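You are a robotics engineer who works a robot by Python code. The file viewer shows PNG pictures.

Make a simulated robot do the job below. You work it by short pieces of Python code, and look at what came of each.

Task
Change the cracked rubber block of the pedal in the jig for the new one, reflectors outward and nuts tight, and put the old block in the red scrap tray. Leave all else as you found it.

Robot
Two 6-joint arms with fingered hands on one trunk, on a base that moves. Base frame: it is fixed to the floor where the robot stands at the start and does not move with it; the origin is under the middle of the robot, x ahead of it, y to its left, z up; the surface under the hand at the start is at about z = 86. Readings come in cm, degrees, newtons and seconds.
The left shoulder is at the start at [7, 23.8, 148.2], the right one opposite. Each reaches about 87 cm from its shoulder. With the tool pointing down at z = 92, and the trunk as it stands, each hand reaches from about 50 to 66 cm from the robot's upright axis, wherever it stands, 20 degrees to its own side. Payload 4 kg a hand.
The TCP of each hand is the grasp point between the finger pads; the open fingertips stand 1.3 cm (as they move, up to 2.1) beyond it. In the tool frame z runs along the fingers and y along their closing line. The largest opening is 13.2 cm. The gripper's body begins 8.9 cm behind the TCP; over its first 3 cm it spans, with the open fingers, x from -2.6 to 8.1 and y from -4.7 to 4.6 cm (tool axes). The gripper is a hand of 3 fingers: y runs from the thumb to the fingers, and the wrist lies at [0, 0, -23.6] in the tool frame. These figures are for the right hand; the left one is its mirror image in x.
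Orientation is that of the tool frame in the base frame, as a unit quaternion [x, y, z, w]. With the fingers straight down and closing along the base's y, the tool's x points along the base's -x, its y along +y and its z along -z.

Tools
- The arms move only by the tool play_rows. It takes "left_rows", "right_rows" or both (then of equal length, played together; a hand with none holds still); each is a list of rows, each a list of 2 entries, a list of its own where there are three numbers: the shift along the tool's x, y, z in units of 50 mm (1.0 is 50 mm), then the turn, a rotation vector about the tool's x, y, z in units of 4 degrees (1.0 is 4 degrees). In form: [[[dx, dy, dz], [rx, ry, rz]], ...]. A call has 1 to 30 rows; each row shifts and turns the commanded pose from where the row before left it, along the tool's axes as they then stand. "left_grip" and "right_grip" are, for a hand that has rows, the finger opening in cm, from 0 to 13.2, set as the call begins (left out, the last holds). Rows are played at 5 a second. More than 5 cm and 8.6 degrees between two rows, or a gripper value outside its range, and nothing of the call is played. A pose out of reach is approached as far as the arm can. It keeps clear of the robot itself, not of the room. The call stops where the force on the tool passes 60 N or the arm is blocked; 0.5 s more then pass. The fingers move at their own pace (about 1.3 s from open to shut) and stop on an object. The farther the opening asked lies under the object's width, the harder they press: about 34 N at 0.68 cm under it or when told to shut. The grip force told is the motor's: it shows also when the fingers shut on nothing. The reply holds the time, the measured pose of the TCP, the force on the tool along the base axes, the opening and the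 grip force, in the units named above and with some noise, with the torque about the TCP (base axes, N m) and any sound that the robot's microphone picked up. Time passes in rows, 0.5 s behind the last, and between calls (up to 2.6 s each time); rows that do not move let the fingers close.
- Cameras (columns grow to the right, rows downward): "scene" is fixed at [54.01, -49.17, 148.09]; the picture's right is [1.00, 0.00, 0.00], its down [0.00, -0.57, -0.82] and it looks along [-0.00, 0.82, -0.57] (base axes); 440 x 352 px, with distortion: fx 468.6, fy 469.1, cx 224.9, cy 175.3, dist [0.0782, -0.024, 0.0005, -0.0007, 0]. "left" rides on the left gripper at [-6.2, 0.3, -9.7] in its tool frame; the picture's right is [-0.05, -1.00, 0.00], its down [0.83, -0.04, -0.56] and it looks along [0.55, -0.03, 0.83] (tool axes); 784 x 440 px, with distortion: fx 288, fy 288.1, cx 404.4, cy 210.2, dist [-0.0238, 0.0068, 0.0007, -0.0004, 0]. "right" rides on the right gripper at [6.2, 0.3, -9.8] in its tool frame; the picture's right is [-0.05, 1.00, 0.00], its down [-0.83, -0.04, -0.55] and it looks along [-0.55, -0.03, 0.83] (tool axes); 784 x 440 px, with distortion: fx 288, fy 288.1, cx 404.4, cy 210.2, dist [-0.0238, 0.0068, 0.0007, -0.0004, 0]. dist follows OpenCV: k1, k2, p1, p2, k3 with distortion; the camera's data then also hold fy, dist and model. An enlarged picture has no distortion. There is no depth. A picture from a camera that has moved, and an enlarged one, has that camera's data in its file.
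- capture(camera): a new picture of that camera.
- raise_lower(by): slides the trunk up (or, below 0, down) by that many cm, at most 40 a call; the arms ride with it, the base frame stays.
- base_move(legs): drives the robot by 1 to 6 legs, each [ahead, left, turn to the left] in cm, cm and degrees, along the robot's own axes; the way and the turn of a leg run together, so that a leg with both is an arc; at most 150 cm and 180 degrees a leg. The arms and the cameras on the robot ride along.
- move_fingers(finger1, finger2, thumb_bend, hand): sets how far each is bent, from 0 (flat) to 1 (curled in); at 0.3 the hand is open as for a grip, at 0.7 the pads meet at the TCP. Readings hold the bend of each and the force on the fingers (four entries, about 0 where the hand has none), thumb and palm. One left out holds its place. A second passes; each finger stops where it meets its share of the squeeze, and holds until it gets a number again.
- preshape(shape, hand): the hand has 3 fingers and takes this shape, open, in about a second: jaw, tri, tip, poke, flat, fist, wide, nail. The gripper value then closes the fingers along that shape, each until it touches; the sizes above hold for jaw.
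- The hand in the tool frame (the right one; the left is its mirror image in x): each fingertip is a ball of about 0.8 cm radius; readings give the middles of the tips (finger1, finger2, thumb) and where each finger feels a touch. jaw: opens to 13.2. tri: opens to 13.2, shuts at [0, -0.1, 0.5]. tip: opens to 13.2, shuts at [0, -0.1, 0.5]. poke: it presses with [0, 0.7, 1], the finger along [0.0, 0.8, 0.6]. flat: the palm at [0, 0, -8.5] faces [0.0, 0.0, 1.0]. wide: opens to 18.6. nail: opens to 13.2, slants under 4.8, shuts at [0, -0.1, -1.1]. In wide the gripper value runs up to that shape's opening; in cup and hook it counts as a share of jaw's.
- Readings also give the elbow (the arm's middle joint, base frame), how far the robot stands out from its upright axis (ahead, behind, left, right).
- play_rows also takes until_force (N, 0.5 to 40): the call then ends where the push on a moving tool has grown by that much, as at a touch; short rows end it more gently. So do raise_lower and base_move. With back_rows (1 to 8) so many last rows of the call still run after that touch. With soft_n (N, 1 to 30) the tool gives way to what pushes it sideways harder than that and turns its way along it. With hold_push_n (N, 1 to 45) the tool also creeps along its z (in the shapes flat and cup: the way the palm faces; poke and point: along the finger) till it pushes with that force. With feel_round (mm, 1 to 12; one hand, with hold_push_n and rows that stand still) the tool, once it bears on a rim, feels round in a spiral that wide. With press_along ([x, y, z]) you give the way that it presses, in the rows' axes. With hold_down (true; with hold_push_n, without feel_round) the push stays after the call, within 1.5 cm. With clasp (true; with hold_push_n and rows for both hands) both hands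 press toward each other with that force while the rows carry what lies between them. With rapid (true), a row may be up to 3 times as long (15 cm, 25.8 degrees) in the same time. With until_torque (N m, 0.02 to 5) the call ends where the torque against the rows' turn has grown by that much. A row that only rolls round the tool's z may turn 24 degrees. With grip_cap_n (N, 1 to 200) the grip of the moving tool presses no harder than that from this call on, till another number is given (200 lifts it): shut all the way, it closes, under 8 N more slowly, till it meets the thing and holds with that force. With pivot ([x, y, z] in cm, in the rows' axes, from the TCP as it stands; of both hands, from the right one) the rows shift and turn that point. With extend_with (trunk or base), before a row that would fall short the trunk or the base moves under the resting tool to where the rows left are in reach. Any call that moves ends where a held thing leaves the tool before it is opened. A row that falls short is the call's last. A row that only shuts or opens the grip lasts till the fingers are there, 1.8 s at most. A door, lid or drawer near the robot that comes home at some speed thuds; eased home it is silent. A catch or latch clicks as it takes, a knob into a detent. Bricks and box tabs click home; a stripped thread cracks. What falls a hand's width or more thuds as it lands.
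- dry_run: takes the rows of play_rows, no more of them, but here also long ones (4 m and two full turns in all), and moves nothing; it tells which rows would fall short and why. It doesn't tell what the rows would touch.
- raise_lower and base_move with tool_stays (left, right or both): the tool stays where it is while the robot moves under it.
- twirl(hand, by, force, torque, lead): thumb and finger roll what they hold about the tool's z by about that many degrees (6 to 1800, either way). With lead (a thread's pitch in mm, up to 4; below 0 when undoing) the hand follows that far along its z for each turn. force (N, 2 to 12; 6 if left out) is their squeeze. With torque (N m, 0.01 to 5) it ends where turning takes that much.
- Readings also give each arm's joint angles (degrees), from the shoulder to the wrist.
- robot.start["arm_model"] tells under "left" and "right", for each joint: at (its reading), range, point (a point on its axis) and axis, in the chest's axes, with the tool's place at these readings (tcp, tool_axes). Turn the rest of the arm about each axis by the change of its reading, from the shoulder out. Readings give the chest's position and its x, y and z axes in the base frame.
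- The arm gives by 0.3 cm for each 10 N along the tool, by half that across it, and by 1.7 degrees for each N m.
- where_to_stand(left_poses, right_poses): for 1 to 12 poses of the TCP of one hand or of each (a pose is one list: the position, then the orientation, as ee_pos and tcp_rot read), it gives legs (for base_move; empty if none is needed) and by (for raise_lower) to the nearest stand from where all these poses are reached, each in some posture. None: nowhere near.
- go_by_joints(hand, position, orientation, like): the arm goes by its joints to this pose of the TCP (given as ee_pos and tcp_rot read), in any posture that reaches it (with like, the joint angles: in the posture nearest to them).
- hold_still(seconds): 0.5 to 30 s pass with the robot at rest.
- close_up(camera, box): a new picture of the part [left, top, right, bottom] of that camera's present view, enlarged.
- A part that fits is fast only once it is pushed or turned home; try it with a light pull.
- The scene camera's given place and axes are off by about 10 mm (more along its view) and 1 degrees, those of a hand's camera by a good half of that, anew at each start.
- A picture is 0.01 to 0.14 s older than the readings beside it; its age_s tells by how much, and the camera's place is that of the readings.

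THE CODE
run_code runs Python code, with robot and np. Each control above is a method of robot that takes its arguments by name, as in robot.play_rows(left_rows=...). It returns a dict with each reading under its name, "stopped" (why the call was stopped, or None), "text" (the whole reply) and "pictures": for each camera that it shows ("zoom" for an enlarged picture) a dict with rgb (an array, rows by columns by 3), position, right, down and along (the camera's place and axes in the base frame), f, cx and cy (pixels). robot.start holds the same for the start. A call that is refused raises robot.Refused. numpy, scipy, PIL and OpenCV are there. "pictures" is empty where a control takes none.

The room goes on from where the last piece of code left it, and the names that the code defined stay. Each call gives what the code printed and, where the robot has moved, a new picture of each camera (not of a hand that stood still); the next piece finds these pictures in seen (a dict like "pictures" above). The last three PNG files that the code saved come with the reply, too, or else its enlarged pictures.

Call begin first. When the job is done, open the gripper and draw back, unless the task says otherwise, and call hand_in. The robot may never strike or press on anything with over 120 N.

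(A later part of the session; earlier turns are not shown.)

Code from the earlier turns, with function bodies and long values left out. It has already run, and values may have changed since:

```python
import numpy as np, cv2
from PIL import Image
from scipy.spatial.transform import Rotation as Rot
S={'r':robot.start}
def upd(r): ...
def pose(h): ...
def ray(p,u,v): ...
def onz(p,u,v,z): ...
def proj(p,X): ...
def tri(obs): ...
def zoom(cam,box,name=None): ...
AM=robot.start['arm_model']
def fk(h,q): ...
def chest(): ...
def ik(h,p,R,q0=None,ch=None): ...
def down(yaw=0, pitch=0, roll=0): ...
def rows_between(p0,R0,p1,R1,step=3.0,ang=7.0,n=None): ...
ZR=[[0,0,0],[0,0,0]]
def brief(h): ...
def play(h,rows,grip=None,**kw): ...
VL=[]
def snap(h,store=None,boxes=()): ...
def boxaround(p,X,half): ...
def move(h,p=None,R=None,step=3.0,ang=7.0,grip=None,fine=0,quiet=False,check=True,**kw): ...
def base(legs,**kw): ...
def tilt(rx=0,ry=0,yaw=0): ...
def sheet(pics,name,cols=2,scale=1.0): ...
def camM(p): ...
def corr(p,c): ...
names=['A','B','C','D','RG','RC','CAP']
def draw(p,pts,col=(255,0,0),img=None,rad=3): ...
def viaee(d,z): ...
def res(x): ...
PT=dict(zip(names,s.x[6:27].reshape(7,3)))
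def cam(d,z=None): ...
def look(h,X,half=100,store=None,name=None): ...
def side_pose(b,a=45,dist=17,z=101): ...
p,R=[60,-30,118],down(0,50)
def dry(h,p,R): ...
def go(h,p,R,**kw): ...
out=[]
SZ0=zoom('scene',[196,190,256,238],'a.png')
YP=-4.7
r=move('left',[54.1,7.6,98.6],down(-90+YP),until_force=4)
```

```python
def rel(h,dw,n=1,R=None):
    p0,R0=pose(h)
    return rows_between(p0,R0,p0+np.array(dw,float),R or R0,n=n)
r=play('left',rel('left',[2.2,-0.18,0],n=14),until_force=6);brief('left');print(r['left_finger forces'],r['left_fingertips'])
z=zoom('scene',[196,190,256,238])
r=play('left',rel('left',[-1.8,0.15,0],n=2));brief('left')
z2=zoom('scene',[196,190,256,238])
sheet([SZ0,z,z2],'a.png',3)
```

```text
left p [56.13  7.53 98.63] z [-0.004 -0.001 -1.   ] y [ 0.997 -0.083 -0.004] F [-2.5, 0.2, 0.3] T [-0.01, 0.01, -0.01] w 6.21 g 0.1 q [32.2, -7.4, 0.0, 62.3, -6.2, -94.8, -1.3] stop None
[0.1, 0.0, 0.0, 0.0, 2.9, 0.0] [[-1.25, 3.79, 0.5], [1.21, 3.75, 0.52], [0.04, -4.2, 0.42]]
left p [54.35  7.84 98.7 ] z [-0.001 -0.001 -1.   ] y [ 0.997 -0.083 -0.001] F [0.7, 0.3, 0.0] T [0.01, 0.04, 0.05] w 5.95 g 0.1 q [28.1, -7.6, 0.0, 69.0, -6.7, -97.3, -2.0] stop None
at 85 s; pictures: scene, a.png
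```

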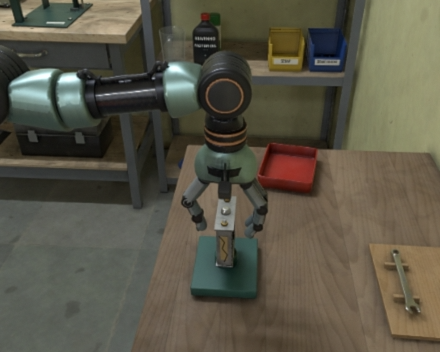

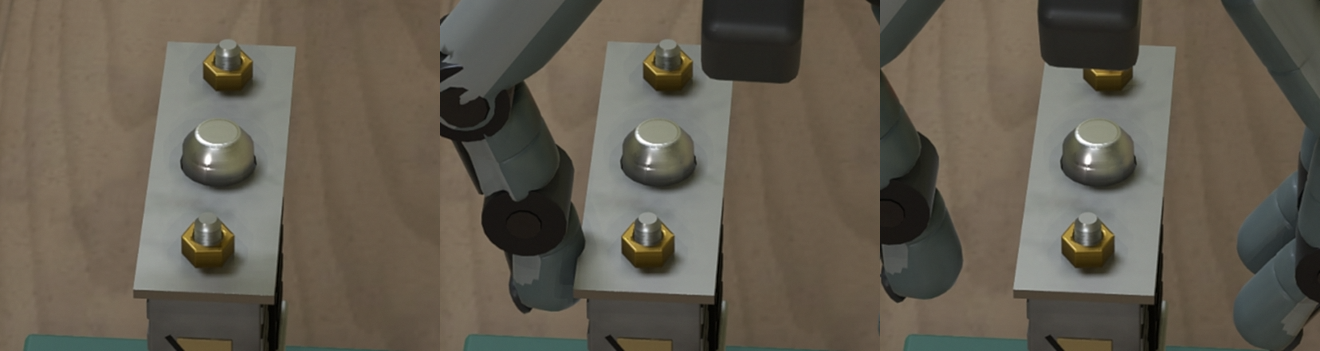

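```python
import datetime;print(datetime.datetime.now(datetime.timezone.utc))
go('left',[54.3,9,107],down(-90+YP))
go('left',[56,10,108],tilt(0,-25,0),grip=13.2)
r=base([[12,3,0]]);print(r['stands out'])
VB=[]
BRD=np.array([86,5,88])
go('left',[80,7,106],tilt(0,-35,0))
d=look('left',BRD,200,VB,'a.png')
go('left',[84,14,106],tilt(-15,-38,0))
d=look('left',BRD,200,VB,'b.png')
```

```text
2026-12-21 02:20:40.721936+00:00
left p [ 54.12   8.85 106.94] z [ 0.  0. -1.] y [ 0.997 -0.081  0.   ] F [0.0, 0.0, -0.4] T [0.0, 0.0, 0.02] w 5.95 g 0.1 q [29.9, -7.2, 0.0, 81.1, -6.6, -110.9, -3.5] stop None
left p [ 56.23   9.99 108.15] z [ 0.425 -0.004 -0.905] y [ 0.001  1.    -0.004] F [0.0, 0.4, -0.4] T [0.05, 0.02, 0.0] w 13.21 g 0.1 q [15.6, -7.4, 0.0, 100.9, -7.1, -91.2, 88.7] stop None
base [10.15, -7.11, 0.5] None [10.49, -6.91, 148.14]
[60.9, 24.8, 29.9, 35.5]
left hand would fall short: row 1, 2, 3 (row 1: the arm would meet the robot's body; short by 0.6 cm and 0.0 degrees; the last pose is in reach with the trunk moved by -20.0 cm; with extend_with the robot looks for a place from which the rows are in reach)
Traceback (most recent call last):
  File "code22", line 8, in <module>
    go('left',[80,7,106],tilt(0,-35,0))
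    ~~^^^^^^^^^^^^^^^^^^^^^^^^^^^^^^^^^
  File "code19", line 11, in go
    if not dry(h,p,R): raise RuntimeError('dry run failed')
                       ^^^^^^^^^^^^^^^^^^^^^^^^^^^^^^^^^^^^
RuntimeError: dry run failed
at 91 s; pictures: scene, right, left
```

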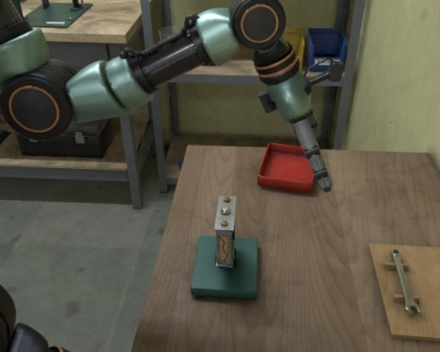

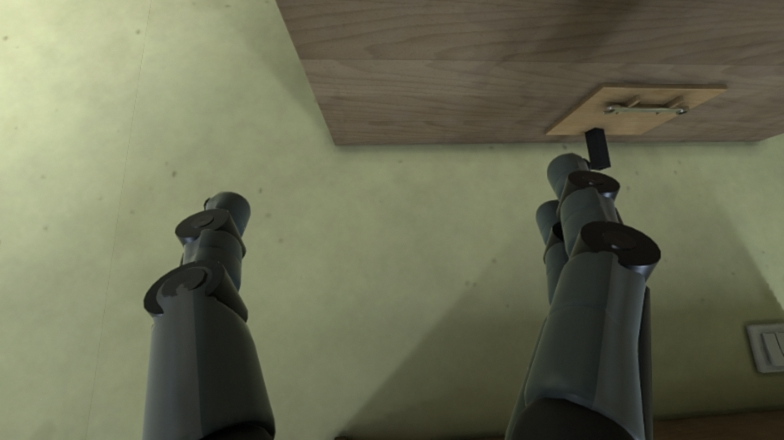

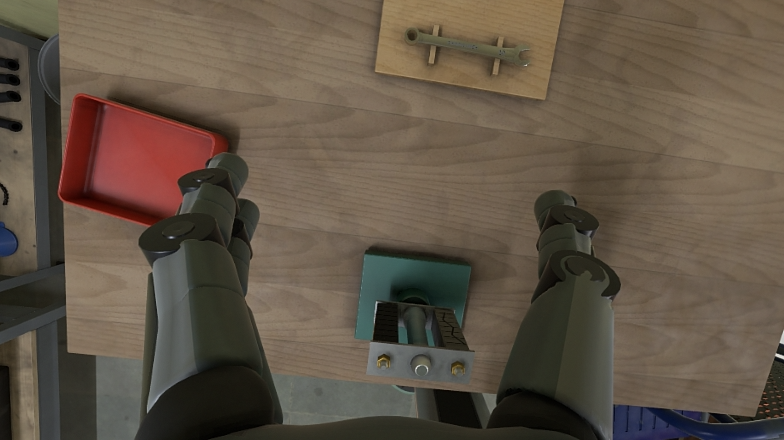

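```python
VB=[]
BRD=np.array([86,8,88])
go('left',[82,14,106],tilt(0,-38,0))
d=look('left',BRD,200,VB,'a.png')
go('left',[84,24,104],tilt(-20,-40,0))
d=look('left',BRD,200,VB,'b.png')
```

```text
left p [ 82.2   13.96 106.07] z [ 0.615  0.001 -0.789] y [-0.002  1.    -0.001] F [-0.2, -0.1, 0.5] T [0.0, -0.01, 0.02] w 13.21 g 0.0 q [30.5, -4.0, 0.0, 69.9, -4.3, -62.3, 91.3] stop None
left p [ 83.83  24.06 103.79] z [ 0.632 -0.318 -0.707] y [ 0.118  0.941 -0.318] F [-0.4, 0.3, 0.4] T [-0.01, 0.0, 0.01] w 13.21 g 0.0 q [36.7, 15.2, 0.0, 49.4, 44.3, -53.1, 68.1] stop None
at 95 s; pictures: scene, left, a.png, b.png
```

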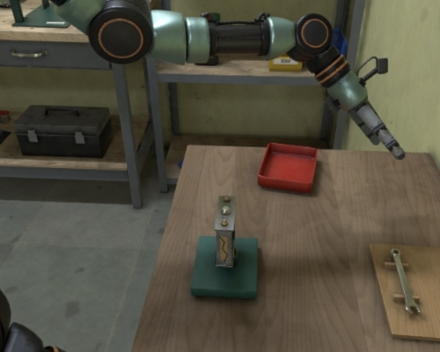

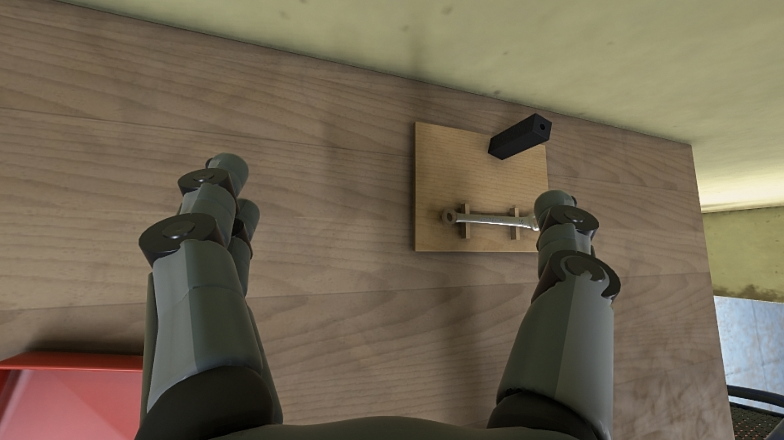

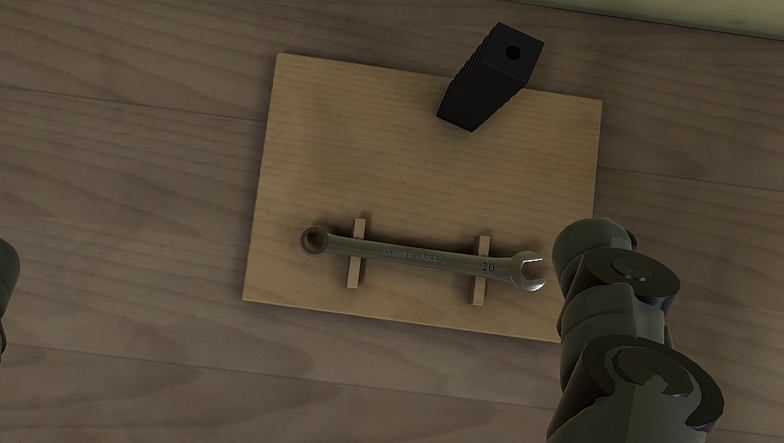

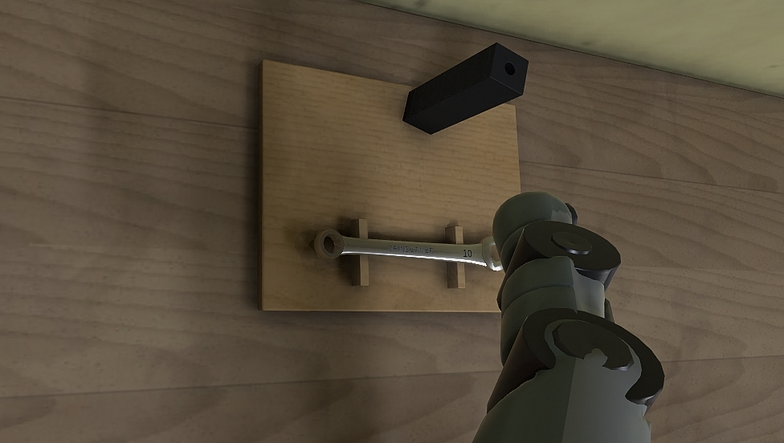

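```python
c0,c1=cam(VB[0],0),cam(VB[1],0)
pts=dict(ring=((314,239),(329,243)),ten=((488,267),(467,253)),rest1a=((356,218),(359,219)),rest1b=((353,288),(364,286)),rest2a=((485,236),(459,226)),rest2b=((479,305),(461,287)),
hole=((513,52),(510,68)),t1=((497,23),(497,42)),t2=((545,42),(529,60)),t3=((529,83),(523,94)),t4=((479,63),(490,77)),b4=((436,116),(402,120)),b3=((472,132),(430,135)),brd1=((277,52),(264,60)),brd2=((243,300),(263,310)))
Q={}
for n,(a,b) in pts.items():
    X,e=tri([(c0,*a),(c1,*b)]);Q[n]=X;print(n,X.round(2),e)
print('open end',onz(c0,527,271,Q['ring'][2]).round(2))
for uv in [(600,232),(680,245),(784,262)]:
    print([onz(cam(VL[3]),*uv,z).round(0).tolist() for z in (45,65,80)])
print('wall/table back',onz(c0,600,8,86),onz(c0,784,42,86))
```

```text
ring [84.9  12.17 88.05] [0.02, 0.02]
ten [83.79  2.35 88.17] [0.07, 0.07]
rest1a [86.25  9.81 87.78] [0.04, 0.04]
rest1b [82.29  9.84 87.62] [0.03, 0.03]
rest2a [85.57  2.41 87.84] [0.06, 0.06]
rest2b [81.67  2.62 87.59] [0.09, 0.09]
hole [93.34  3.62 94.26] [0.05, 0.05]
t1 [94.67  4.43 94.35] [0.07, 0.07]
t2 [93.93  2.08 94.23] [0.05, 0.05]
t3 [91.95  2.8  94.15] [0.07, 0.07]
t4 [92.66  5.26 94.37] [0.06, 0.06]
b4 [92.82  5.05 86.75] [0.06, 0.06]
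b3 [91.93  2.83 86.69] [0.02, 0.02]
brd1 [96.09 14.7  86.91] [0.02, 0.02]
brd2 [81.4  16.01 86.69] [0.05, 0.05]
open end [8.360e+01 7.000e-02 8.805e+01]
[[10.0, -56.0, 45.0], [24.0, -38.0, 65.0], [35.0, -24.0, 80.0]]
[[6.0, -87.0, 45.0], [21.0, -60.0, 65.0], [33.0, -39.0, 80.0]]
[[-0.0, -131.0, 45.0], [17.0, -91.0, 65.0], [30.0, -62.0, 80.0]]
wall/table back [100.6040958   -5.50997217  86.        ] [ 99.11570321 -17.5496522   86.        ]
at 95 s; pictures: none, as the robot has not moved
```

```python
def elbow(h,q):
    m=AM[h];R=np.eye(3);t=np.zeros(3)
    for i in range(2):
        a=np.array(m['axis'][i],float);a/=np.linalg.norm(a);p=np.array(m['point'][i])
        Ri=Rot.from_rotvec(a*np.radians(q[i]-m['at'][i])).as_matrix()
        t=t+R@(p-Ri@p);R=R@Ri
    return R@np.array(m['point'][3])+t
def chs(x,y,hd,z): return (np.array([x+.4,y,z]),Rot.from_euler('z',hd,degrees=True).as_matrix())
for hd,bx,by in [(-20,12,-4),(-25,11,-3),(-30,11,-2)]:
  for z in (148,140,133,126):
    ch=chs(bx,by,hd,z);o=[]
    for p in ([84.1,5.5,88.3],[84.1,5.5,102]):
        q,e=ik('left',p,down(-6),q0=[40,5,0,60,0,-100,90],ch=ch);o.append((q.round(0).tolist(),round(e,1),(elbow('left',q)[2]+z).round(0)))
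    print(hd,z,o)
for p,a in [([62,-33,130],75),([58,-35,135],90),([66,-33,140],90)]:
    q,e=ik('right',p,down(0,a));print(q.round(0),round(e,1),elbow('right',q)+chest()[0]);dry('right',p,down(0,a))
```

```text
-20 148 [([52.0, 8.0, 0.0, 11.0, 6.0, -59.0, 95.0], 4.0, np.float64(131.0)), ([51.0, 9.0, 0.0, 34.0, 6.0, -86.0, 96.0], 0.0, np.float64(131.0))]
-20 140 [([58.0, 9.0, 0.0, 11.0, 5.0, -69.0, 95.0], 0.7, np.float64(126.0)), ([50.0, 10.0, 0.0, 50.0, 7.0, -101.0, 97.0], 0.0, np.float64(122.0))]
-20 133 [([51.0, 10.0, 0.0, 38.0, 6.0, -89.0, 97.0], 0.0, np.float64(115.0)), ([54.0, 11.0, 0.0, 57.0, 7.0, -111.0, 98.0], 0.0, np.float64(117.0))]
-20 126 [([51.0, 10.0, 0.0, 51.0, 7.0, -102.0, 97.0], 0.0, np.float64(108.0)), ([63.0, 11.0, 0.0, 51.0, 5.0, -115.0, 97.0], 1.6, np.float64(114.0))]
-25 148 [([51.0, 12.0, 0.0, 11.0, 9.0, -59.0, 95.0], 3.5, np.float64(131.0)), ([48.0, 15.0, 0.0, 40.0, 10.0, -88.0, 98.0], 0.0, np.float64(129.0))]
-25 140 [([58.0, 13.0, 0.0, 11.0, 8.0, -69.0, 95.0], 0.2, np.float64(126.0)), ([48.0, 16.0, 0.0, 54.0, 11.0, -103.0, 99.0], 0.0, np.float64(122.0))]
-25 133 [([47.0, 15.0, 0.0, 43.0, 10.0, -91.0, 98.0], 0.0, np.float64(114.0)), ([51.0, 17.0, 0.0, 60.0, 11.0, -112.0, 100.0], 0.0, np.float64(116.0))]
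-25 126 [([48.0, 16.0, 0.0, 54.0, 11.0, -103.0, 99.0], 0.0, np.float64(108.0)), ([61.0, 17.0, 0.0, 53.0, 9.0, -115.0, 98.0], 2.2, np.float64(114.0))]
-30 148 [([49.0, 17.0, 0.0, 11.0, 12.0, -60.0, 95.0], 2.3, np.float64(130.0)), ([41.0, 20.0, 0.0, 49.0, 15.0, -92.0, 101.0], 0.0, np.float64(127.0))]
-30 140 [([44.0, 19.0, 0.0, 33.0, 13.0, -80.0, 98.0], 0.0, np.float64(121.0)), ([42.0, 22.0, 0.0, 61.0, 17.0, -105.0, 103.0], 0.0, np.float64(120.0))]
-30 133 [([41.0, 21.0, 0.0, 52.0, 16.0, -94.0, 101.0], 0.0, np.float64(112.0)), ([47.0, 24.0, 0.0, 66.0, 18.0, -115.0, 104.0], 0.0, np.float64(115.0))]
-30 126 [([42.0, 23.0, 0.0, 61.0, 17.0, -105.0, 103.0], 0.0, np.float64(106.0)), ([58.0, 23.0, 0.0, 57.0, 14.0, -115.0, 100.0], 3.6, np.float64(113.0))]
[-11.  17.   0. 144.   1. -58. -73.] 0.2 [ 14.49730065 -40.234332   117.50600195]
[-25.  40.   0. 144. -29. -36. -29.] 2.9 [  9.53289661 -51.17241212 124.4604505 ]
right hand would fall short: row 3, 4, 5, 6 (row 3: joint 3 at its end (1 is at the shoulder); short by 2.0 cm and 3.0 degrees; the last pose is in reach with the trunk moved by -35.0 cm; with extend_with the robot looks for a place from which the rows are in reach)
[  2.  15.   0. 142.   0. -53. -75.] 0.0 [ 20.977849   -39.27738117 117.36354048]
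at 95 s; pictures: scene
```

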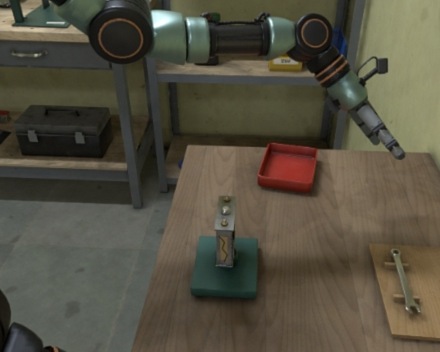

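```python
go('right',[62,-34,124],down(0,60))
go('left',[68,22,112],tilt(0,-25,0))
r=base([[0.5,4,0],[0,0,-25]]);print(r['stands out'])
upd(robot.hold_still(seconds=1));brief('left');brief('right')
```

```text
right p [ 61.95 -33.93 123.95] z [ 0.864  0.006 -0.504] y [-0.005  1.     0.004] F [0.0, 0.3, 0.9] T [-0.02, -0.03, 0.02] w 13.18 g 0.0 q [-7.9, 22.8, 0.0, 140.7, 8.9, -71.3, -71.3] stop None
left p [ 67.68  22.12 112.11] z [ 0.422 -0.001 -0.907] y [0.004 1.    0.001] F [0.2, -0.1, -0.1] T [-0.03, 0.03, -0.03] w 13.21 g 0.2 q [17.7, 10.8, 0.0, 105.2, 10.9, -97.6, 92.3] stop None
base [10.62, -3.09, -24.6] None [10.93, -3.01, 148.09]
[60.6, 25.7, 36.9, 42.8]
left p [ 75.27  -0.77 112.02] z [ 0.381 -0.177 -0.908] y [0.424 0.906 0.001] F [0.1, 0.0, -0.6] T [-0.03, -0.02, 0.04] w 13.21 g 0.1 q [17.8, 10.7, 0.0, 104.9, 10.9, -97.4, 92.3] stop None
right p [ 46.23 -49.05 123.86] z [ 0.787 -0.359 -0.501] y [0.417 0.909 0.004] F [-0.3, 0.4, 0.1] T [-0.01, -0.01, 0.03] w 13.18 g 0.1 q [-7.9, 22.5, 0.0, 140.5, 8.8, -71.2, -71.6] stop None
at 102 s; pictures: scene, right, left
```

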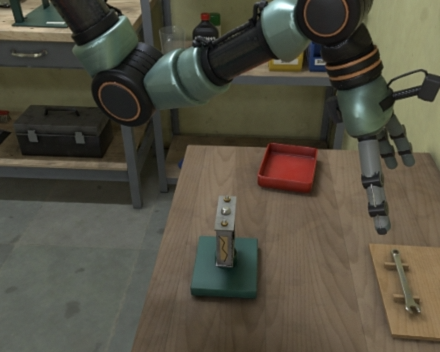

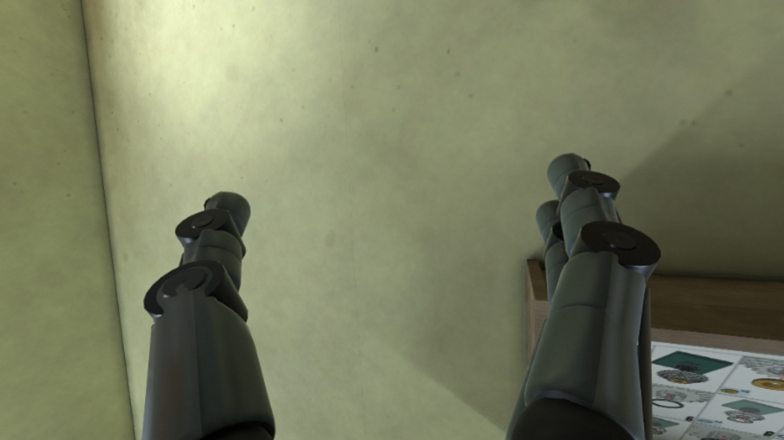

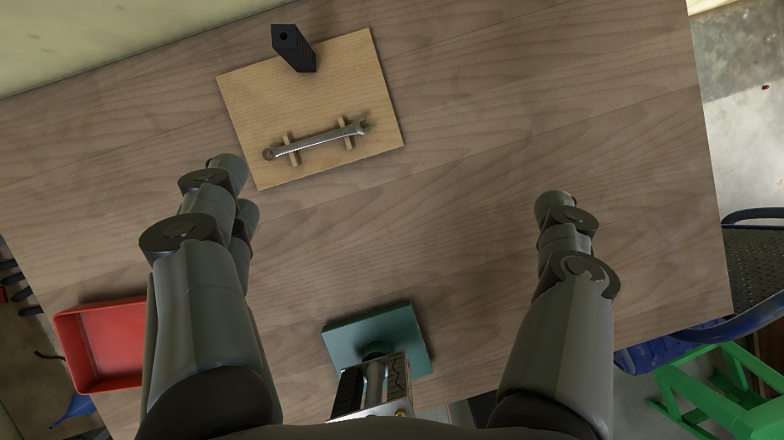

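```python
zoom('right',[640,335,784,440],'c.png')
go('left',[80,5,112],down(-60))
go('left',[83,5.5,112],down(-170))
go('left',[83.5,5.5,112],down(-276),grip=5)
r=upd(robot.raise_lower(by=-13));brief('left');print(r['left_elbow'],r['right_elbow'],r['right_ee_pos'],r['chest position'])
VS=[]
go('left',[84.5,9,94],down(-276))
d=look('left',Q['ring'],66,VS,'a.png')
d['z'].append(zoom('left',boxaround(cam(d),[84.2,6,88],200),'b.png'))
```

```text
left p [ 80.04   4.9  111.99] z [-0.002 -0.003 -1.   ] y [ 0.868  0.496 -0.003] F [-0.4, 0.7, 0.4] T [0.02, 0.03, 0.01] w 13.21 g 0.0 q [40.6, 15.6, 0.0, 70.8, 13.0, -111.8, 49.1] stop None
left p [ 83.     5.81 111.95] z [-0.002  0.004 -1.   ] y [ 0.171 -0.985 -0.004] F [0.4, 0.2, -1.1] T [0.0, 0.01, -0.02] w 13.21 g 0.0 q [46.4, 16.0, 0.0, 60.4, 11.3, -107.5, -63.7] stop None
left p [ 83.41   5.21 112.03] z [ 0.008 -0.003 -1.   ] y [-0.995  0.1   -0.009] F [0.1, -0.3, 0.5] T [0.01, 0.0, 0.0] w 5.09 g 0.0 q [47.1, 15.6, 0.0, 59.3, 11.1, -106.6, -169.5] stop None
left p [83.31  5.26 99.02] z [ 0.008 -0.003 -1.   ] y [-0.995  0.099 -0.009] F [0.4, -0.5, 0.2] T [0.01, -0.02, 0.0] w 5.12 g 0.1 q [47.1, 15.6, 0.0, 59.3, 11.1, -106.7, -169.4] stop None
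[52.9, 13.68, 116.67] [1.04, -37.95, 105.32] [46.14, -49.17, 111.04] [10.99, -2.91, 135.22]
left hand would fall short: row 2 (row 2: joint 6 at its end (1 is at the shoulder); short by 0.9 cm and 1.0 degrees; the last pose is in reach with the trunk moved by -5.0 cm; with extend_with the robot looks for a place from which the rows are in reach)
Traceback (most recent call last):
  File "code27", line 8, in <module>
    go('left',[84.5,9,94],down(-276))
    ~~^^^^^^^^^^^^^^^^^^^^^^^^^^^^^^^
  File "code19", line 11, in go
    if not dry(h,p,R): raise RuntimeError('dry run failed')
                       ^^^^^^^^^^^^^^^^^^^^^^^^^^^^^^^^^^^^
RuntimeError: dry run failed
at 114 s; pictures: scene, right, left, c.png
```

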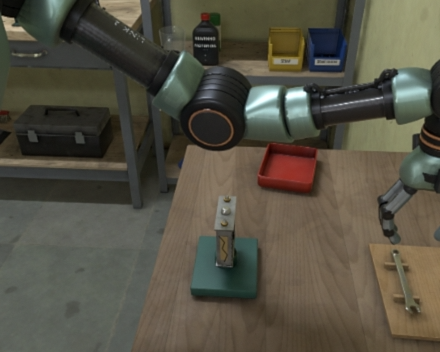

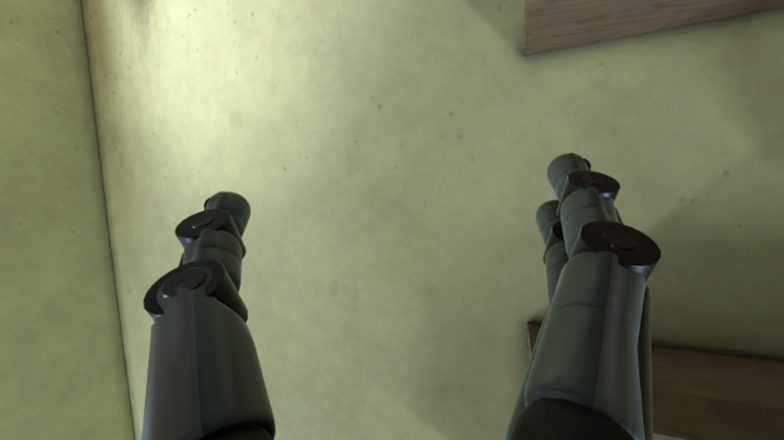

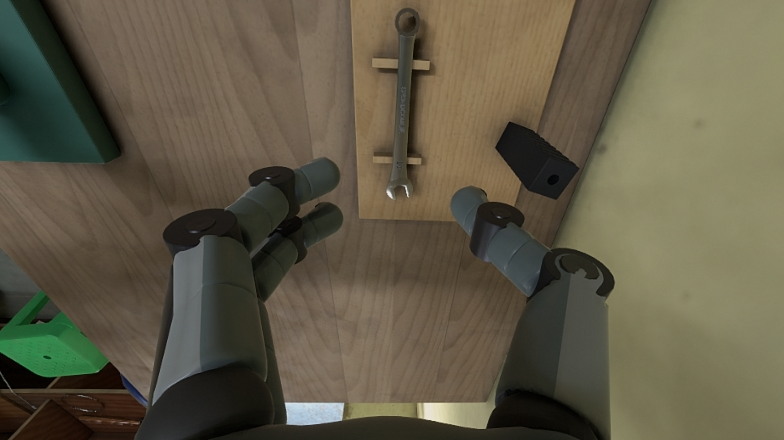

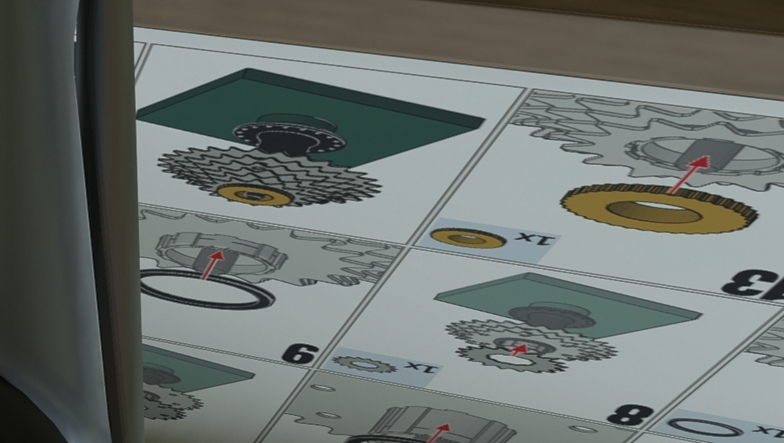

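```python
for yw in (-276,-274,-272):
    print(ik('left',[84.2,5.5,88.4],down(yw)))
d=look('left',Q['ring'],66,VS,'a.png')
d['z'].append(zoom('left',[230,0,590,210],'b.png'))
go('left',[84.0,4.0,93],down(-274))
d=look('left',Q['ring'],66,VS,'c.png')
d['z'].append(zoom('left',[180,0,630,260]))
```

```text
(array([  49.96258591,   13.65731537,    0.        ,   34.57696234,
          8.51077916,  -85.20905311, -172.        ]), 0.43386214003333645)
(array([  51.19257663,   13.80330279,    0.        ,   32.18420404,
          8.65496689,  -84.29917157, -171.11141094]), 6.242121544086184e-14)
(array([  51.19239809,   13.8036108 ,    0.        ,   32.18444161,
          8.65518884,  -84.29927105, -169.1116376 ]), 5.973670882419389e-14)
left p [83.83  4.09 92.91] z [ 0.  0. -1.] y [-0.998  0.069  0.   ] F [0.0, -0.5, -0.5] T [0.02, 0.0, -0.02] w 5.12 g 0.1 q [47.6, 13.4, 0.0, 47.8, 9.1, -96.0, -168.3] stop None
at 116 s; pictures: scene, left, a.png, b.png, c.png
```

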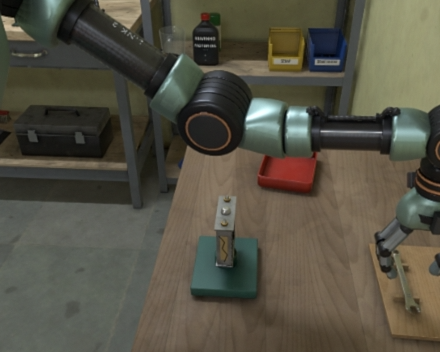

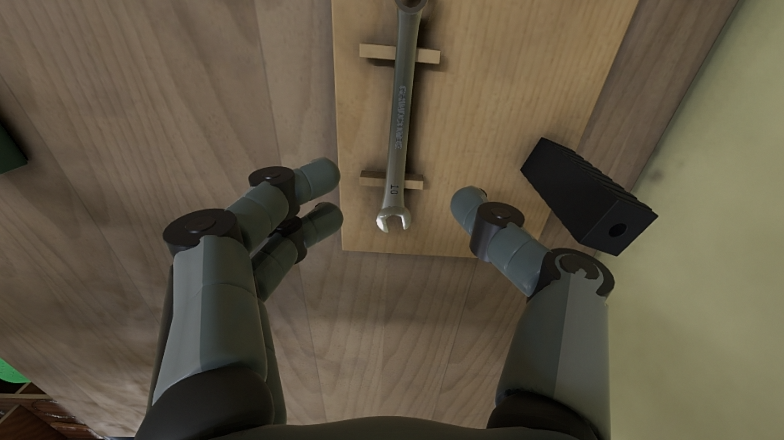

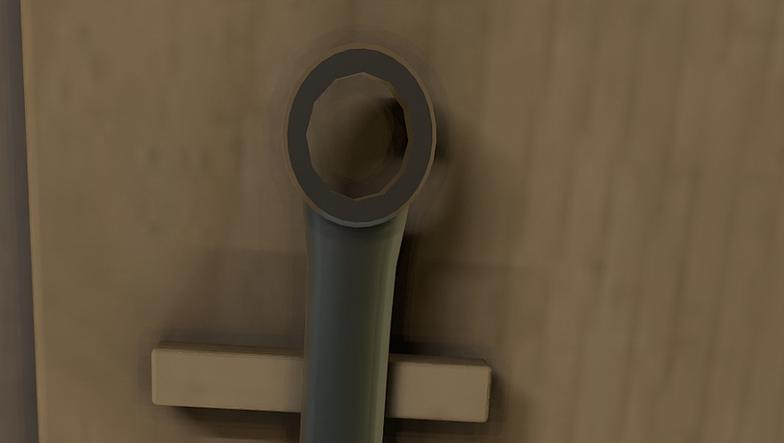

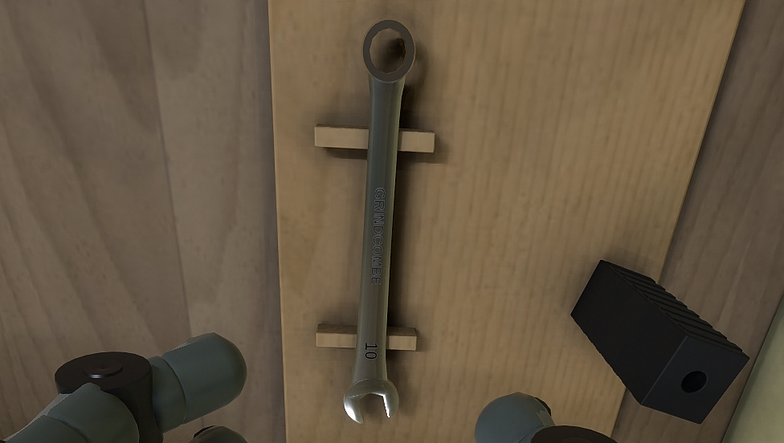

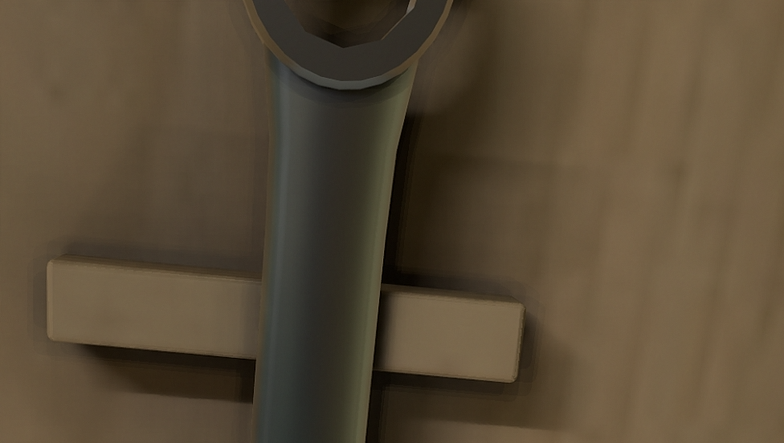

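```python
def ortho(p,c,z=None,half=1.5,res=200,yaw=0,grid=0.5,gain=1.0,axes=None):
    # top view, picture up = +x(yawed), picture right = -y(yawed)
    c=np.array(c,float)
    if z is not None: c=np.r_[c[:2],z]
    hh=half if np.ndim(half) else (half,half)
    W=int(2*hh[0]*res);H=int(2*hh[1]*res)
    ex=Rot.from_euler('z',yaw,degrees=True).apply([0,-1,0]);ey=Rot.from_euler('z',yaw,degrees=True).apply([-1,0,0])
    if axes is not None: ex,ey=axes
    u,v=np.meshgrid((np.arange(W)-W/2)/res,(np.arange(H)-H/2)/res)
    X=c+u[...,None]*ex+v[...,None]*ey-np.array(p['position'])
    zc=X@np.array(p['along']);x=X@np.array(p['right'])/zc;y=X@np.array(p['down'])/zc
    if 'dist' in p:
        k=p['dist'];r2=x*x+y*y;f=1+k[0]*r2+k[1]*r2*r2
        x,y=x*f+2*k[2]*x*y+k[3]*(r2+2*x*x),y*f+k[2]*(r2+2*y*y)+2*k[3]*x*y
    im=cv2.remap(p['rgb'],(x*p['f']+p['cx']).astype(np.float32),(y*p.get('fy',p['f'])+p['cy']).astype(np.float32),cv2.INTER_CUBIC)
    im=np.clip(im*float(gain),0,255).astype(np.uint8)
    if grid:
        o=im.copy()
        for g in np.arange(-20,20.01,grid):
            col=(255,0,0) if abs(g)<1e-6 else (0,255,255)
            cv2.line(o,(int(round(W/2+g*res)),0),(int(round(W/2+g*res)),H),col,1);cv2.line(o,(0,int(round(H/2+g*res))),(W,int(round(H/2+g*res))),col,1)
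        im=cv2.addWeighted(im,.7,o,.3,0)
    return im
d=look('left',[83.6,0.1,88.05],66,VS)
a=ortho(cam(VS[0],0),Q['ring'],gain=1.8)
b=ortho(cam(VS[2],0),[83.6,0.1,88.05],gain=1.8)
c=ortho(cam(VL[8],0),PT['RC'],99.35,gain=1.3)
e=ortho(cam(VL[11],0),PT['RG'],99.35,gain=1.3)
sheet([a,b,c,e],'a.png')
Image.fromarray(d['z'][0]['rgb']).save('b.png')
```

```text
at 117 s; pictures: scene, a.png, b.png
```

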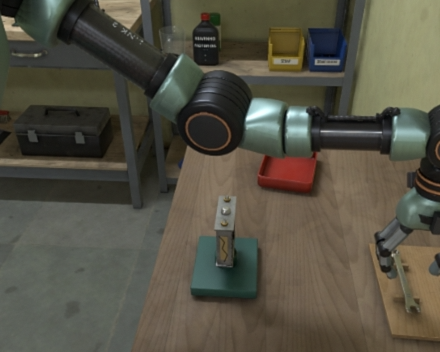

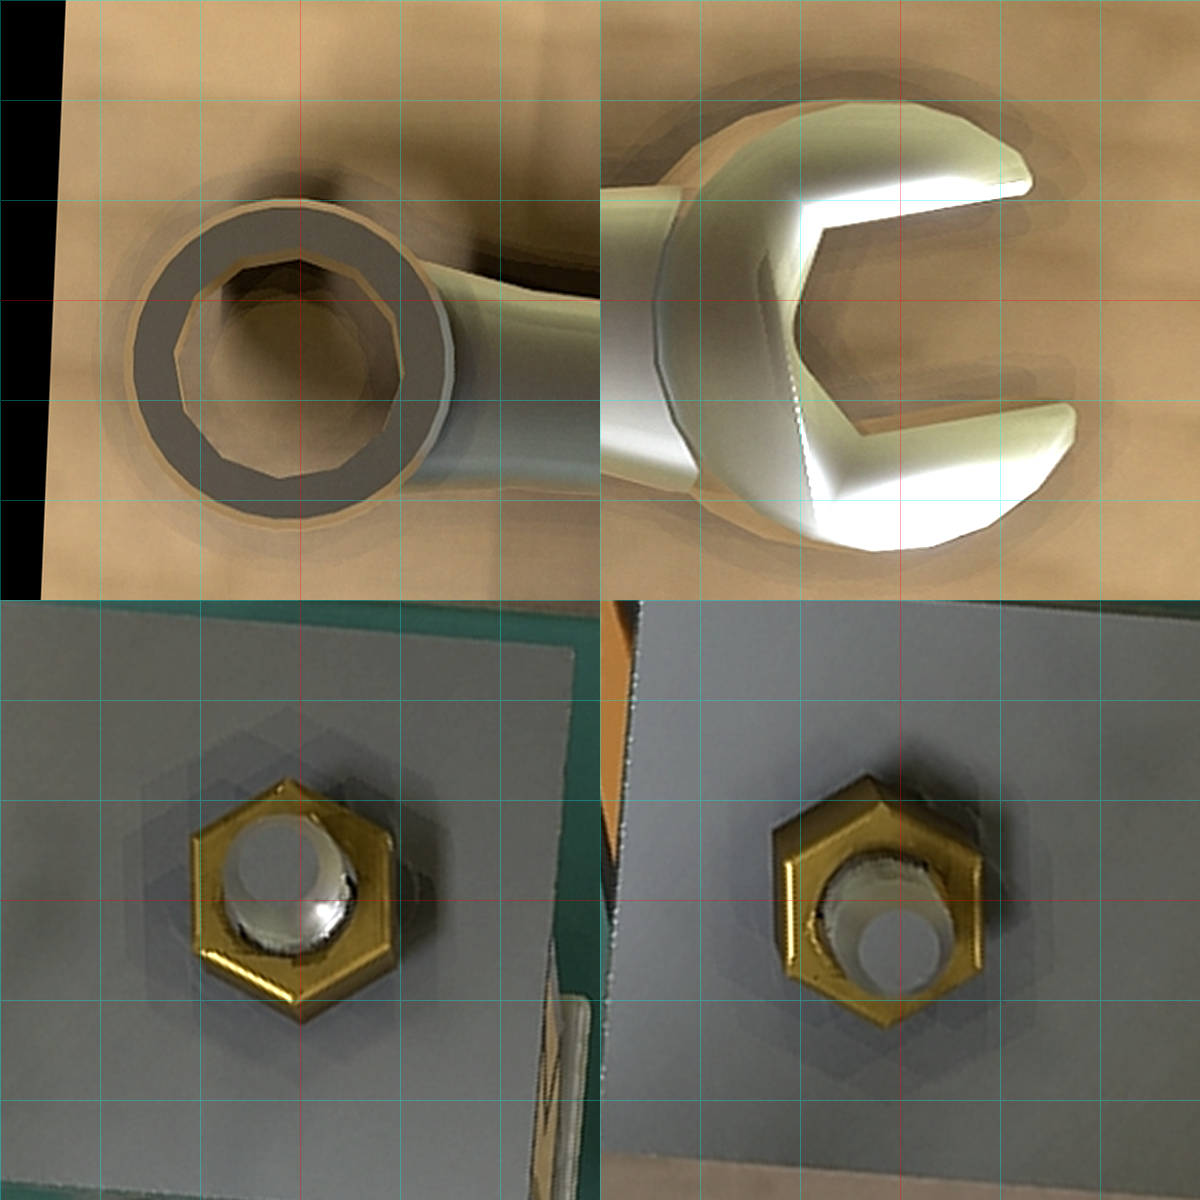

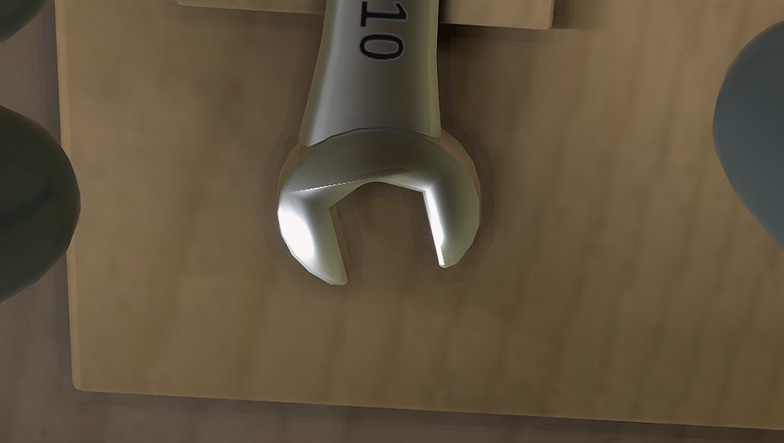

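```python
go('left',[76,5.0,94],down(-270))
d=look('left',[83.8,4,88],130,VS,'a.png')
Image.fromarray(VS[1]['z'][1]['rgb']).save('b.png')
```

```text
left p [75.8   4.83 94.15] z [-0.     0.003 -1.   ] y [-1.    -0.001 -0.   ] F [0.4, 0.1, -0.1] T [-0.02, -0.01, -0.01] w 5.12 g 0.1 q [30.2, 14.6, 0.0, 79.7, 13.2, -110.1, -158.1] stop None
at 119 s; pictures: scene, left, a.png, b.png
```

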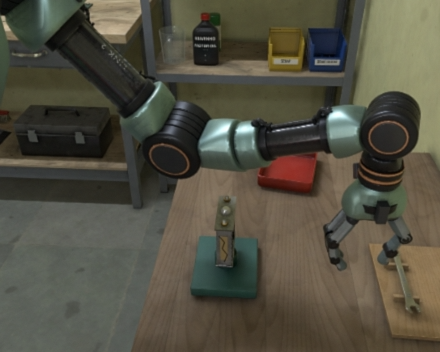

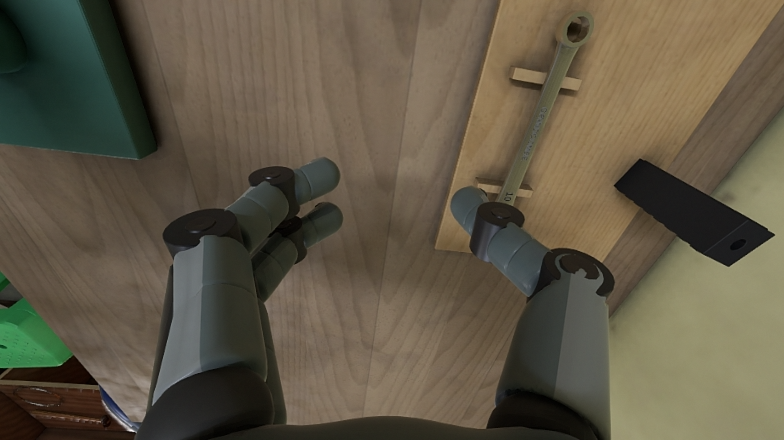

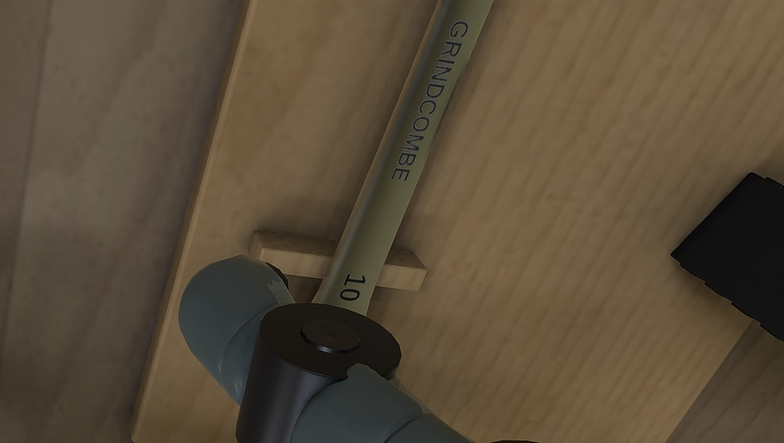

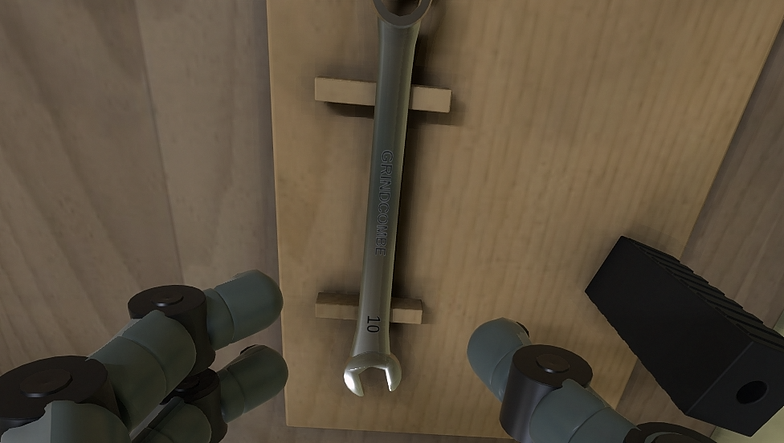

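```python
cA,cB,cC=cam(VS[0],1),cam(VS[1],1),cam(VS[3],0)
pts=dict(G=((381,191),(387,155),(458,29)),E=((376,281),(380,251),(400,175)),zero=((371,355),(373,328),(350,294)),r2a=((317,347),(316,316),(260,253)),r2b=((416,350),(421,323),(421,291)),r2c=((416,336),(422,310),(427,269)),brd=(None,(286,426),(135,440)),b4=((602,260),(623,236),(752,172)),b3=((571,314),(584,290),(671,254)))
for n,o in pts.items():
    X,e=tri([(c,*uv) for c,uv in zip((cA,cB,cC),o) if uv]);Q[n]=X;print(n,X.round(2),e)
X,e=tri([(cam(VS[0],0),359,135),(cam(VS[3]),577.5,31)]);print('ring top',X.round(2),e)
zt=Q['E'][2]
a=ortho(cB,[84,5.5,zt-.15],half=(7.5,2.5),res=100,gain=1.6,yaw=-6)
b=ortho(cA,[84,5.5,zt-.15],half=(7.5,2.5),res=100,gain=1.6,yaw=-6)
sheet([a,b],'a.png',1)
```

```text
G [84.18  8.18 87.67] [0.03, 0.06, 0.09]
E [83.88  5.1  87.71] [0.02, 0.08, 0.06]
zero [83.55  2.11 87.72] [0.01, 0.06, 0.05]
r2a [81.4   2.54 87.27] [0.17, 0.05, 0.22]
r2b [85.38  2.09 87.39] [0.02, 0.08, 0.06]
r2c [85.4   2.63 87.3 ] [0.01, 0.05, 0.05]
brd [79.31 -3.68 86.43] [0.01, 0.01]
b4 [92.8   5.04 86.33] [0.02, 0.06, 0.04]
b3 [91.84  2.87 86.35] [0.01, 0.07, 0.07]
ring top [84.59 12.18 87.92] [0.06, 0.06]
at 119 s; pictures: a.png
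```

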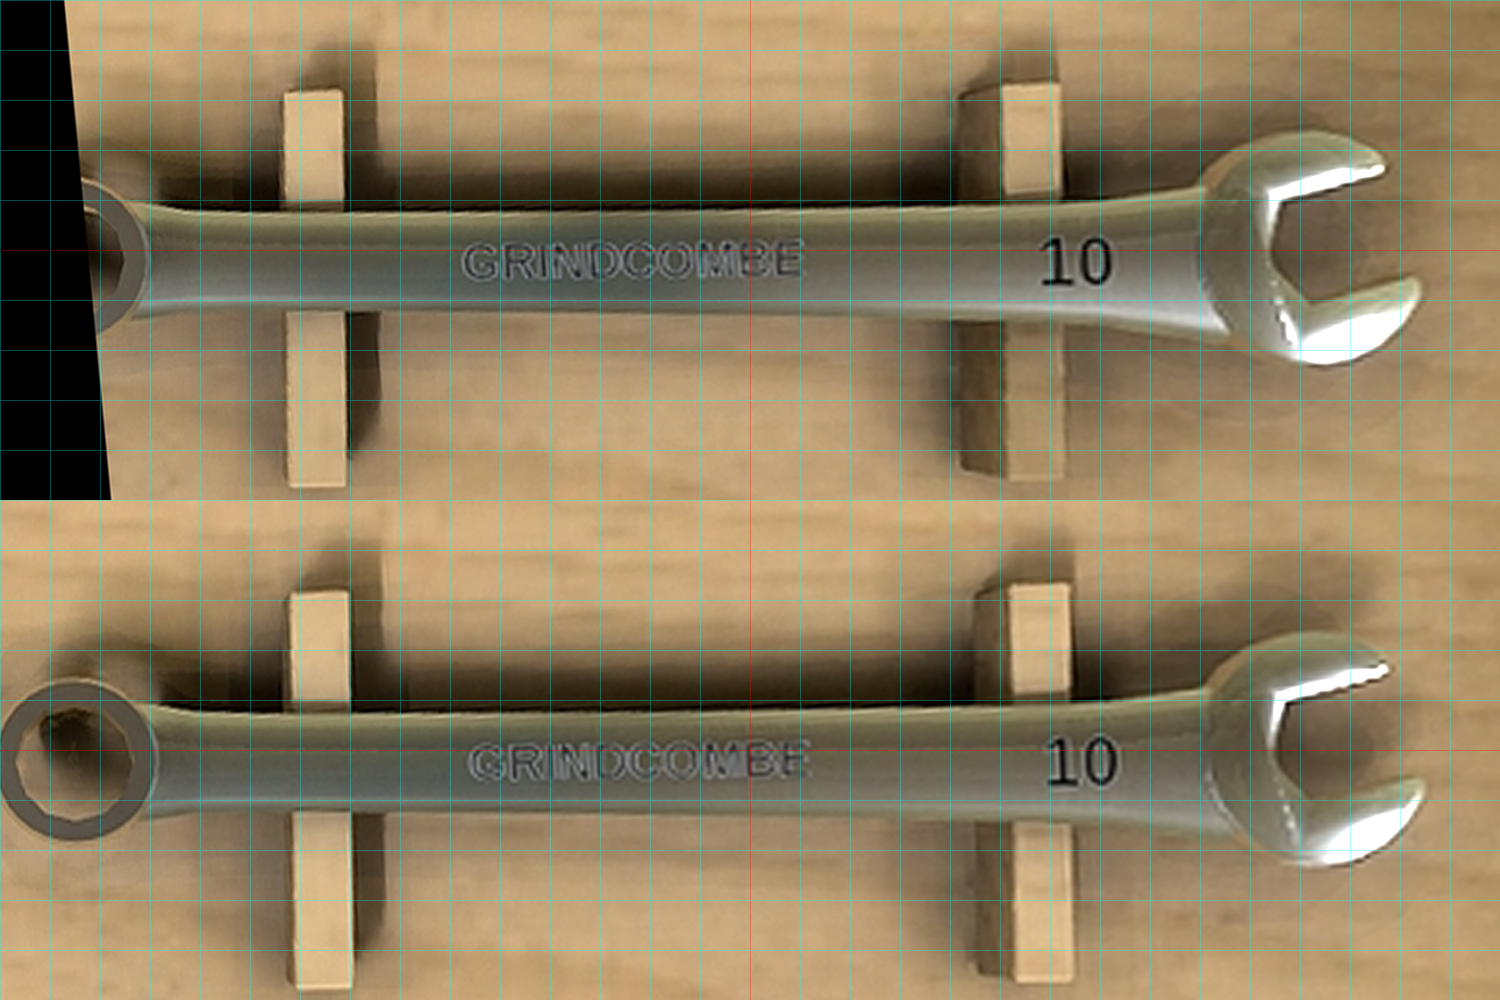

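```python
print(ik('left',[84.09,7.35,87.9],down(-273)))
GS=np.array([84.09,7.35,87.9]);RS=down(-272.5)
go('left',GS+[0,0,4],RS,grip=3.2,fine=1)
r=go('left',GS+[0,0,1.0],RS,fine=2)
d=snap('left');d['z'].append(zoom('left',[220,0,600,280]))
print(S['r']['left_fingertips'])
tips=d['R'].apply(np.array(S['r']['left_fingertips']))+d['p']
c=cam(d,0)
im=ortho(c,[84,5.5,87.55],half=(7.5,3),res=100,gain=1.6,yaw=-6)
Image.fromarray(im).save('a.png');print(tips.round(2))
```

```text
(array([  49.52294554,   15.49901839,    0.        ,   33.73919623,
         10.04506199,  -84.45083405, -171.30343229]), 1.4598337928526575e-14)
left p [84.18  7.44 92.  ] z [ 0.001  0.001 -1.   ] y [-0.999  0.042 -0.001] F [-0.1, 1.1, 0.3] T [0.0, 0.0, 0.01] w 3.2 g 0.0 q [46.6, 16.7, 0.0, 46.7, 11.3, -94.4, -169.3] stop None
left p [84.06  7.44 88.97] z [ 0.004 -0.007 -1.   ] y [-0.999  0.045 -0.004] F [-0.6, -0.3, 0.1] T [-0.01, 0.03, -0.02] w 3.21 g 0.0 q [46.5, 16.3, 0.0, 41.4, 11.3, -88.6, -170.1] stop None
[[-1.15, 2.38, 0.5], [1.2, 2.4, 0.51], [0.01, -2.48, 0.46]]
[[81.76  8.67 88.47]
 [81.63  6.33 88.48]
 [86.56  7.29 88.54]]
at 123 s; pictures: scene, left, a.png
```

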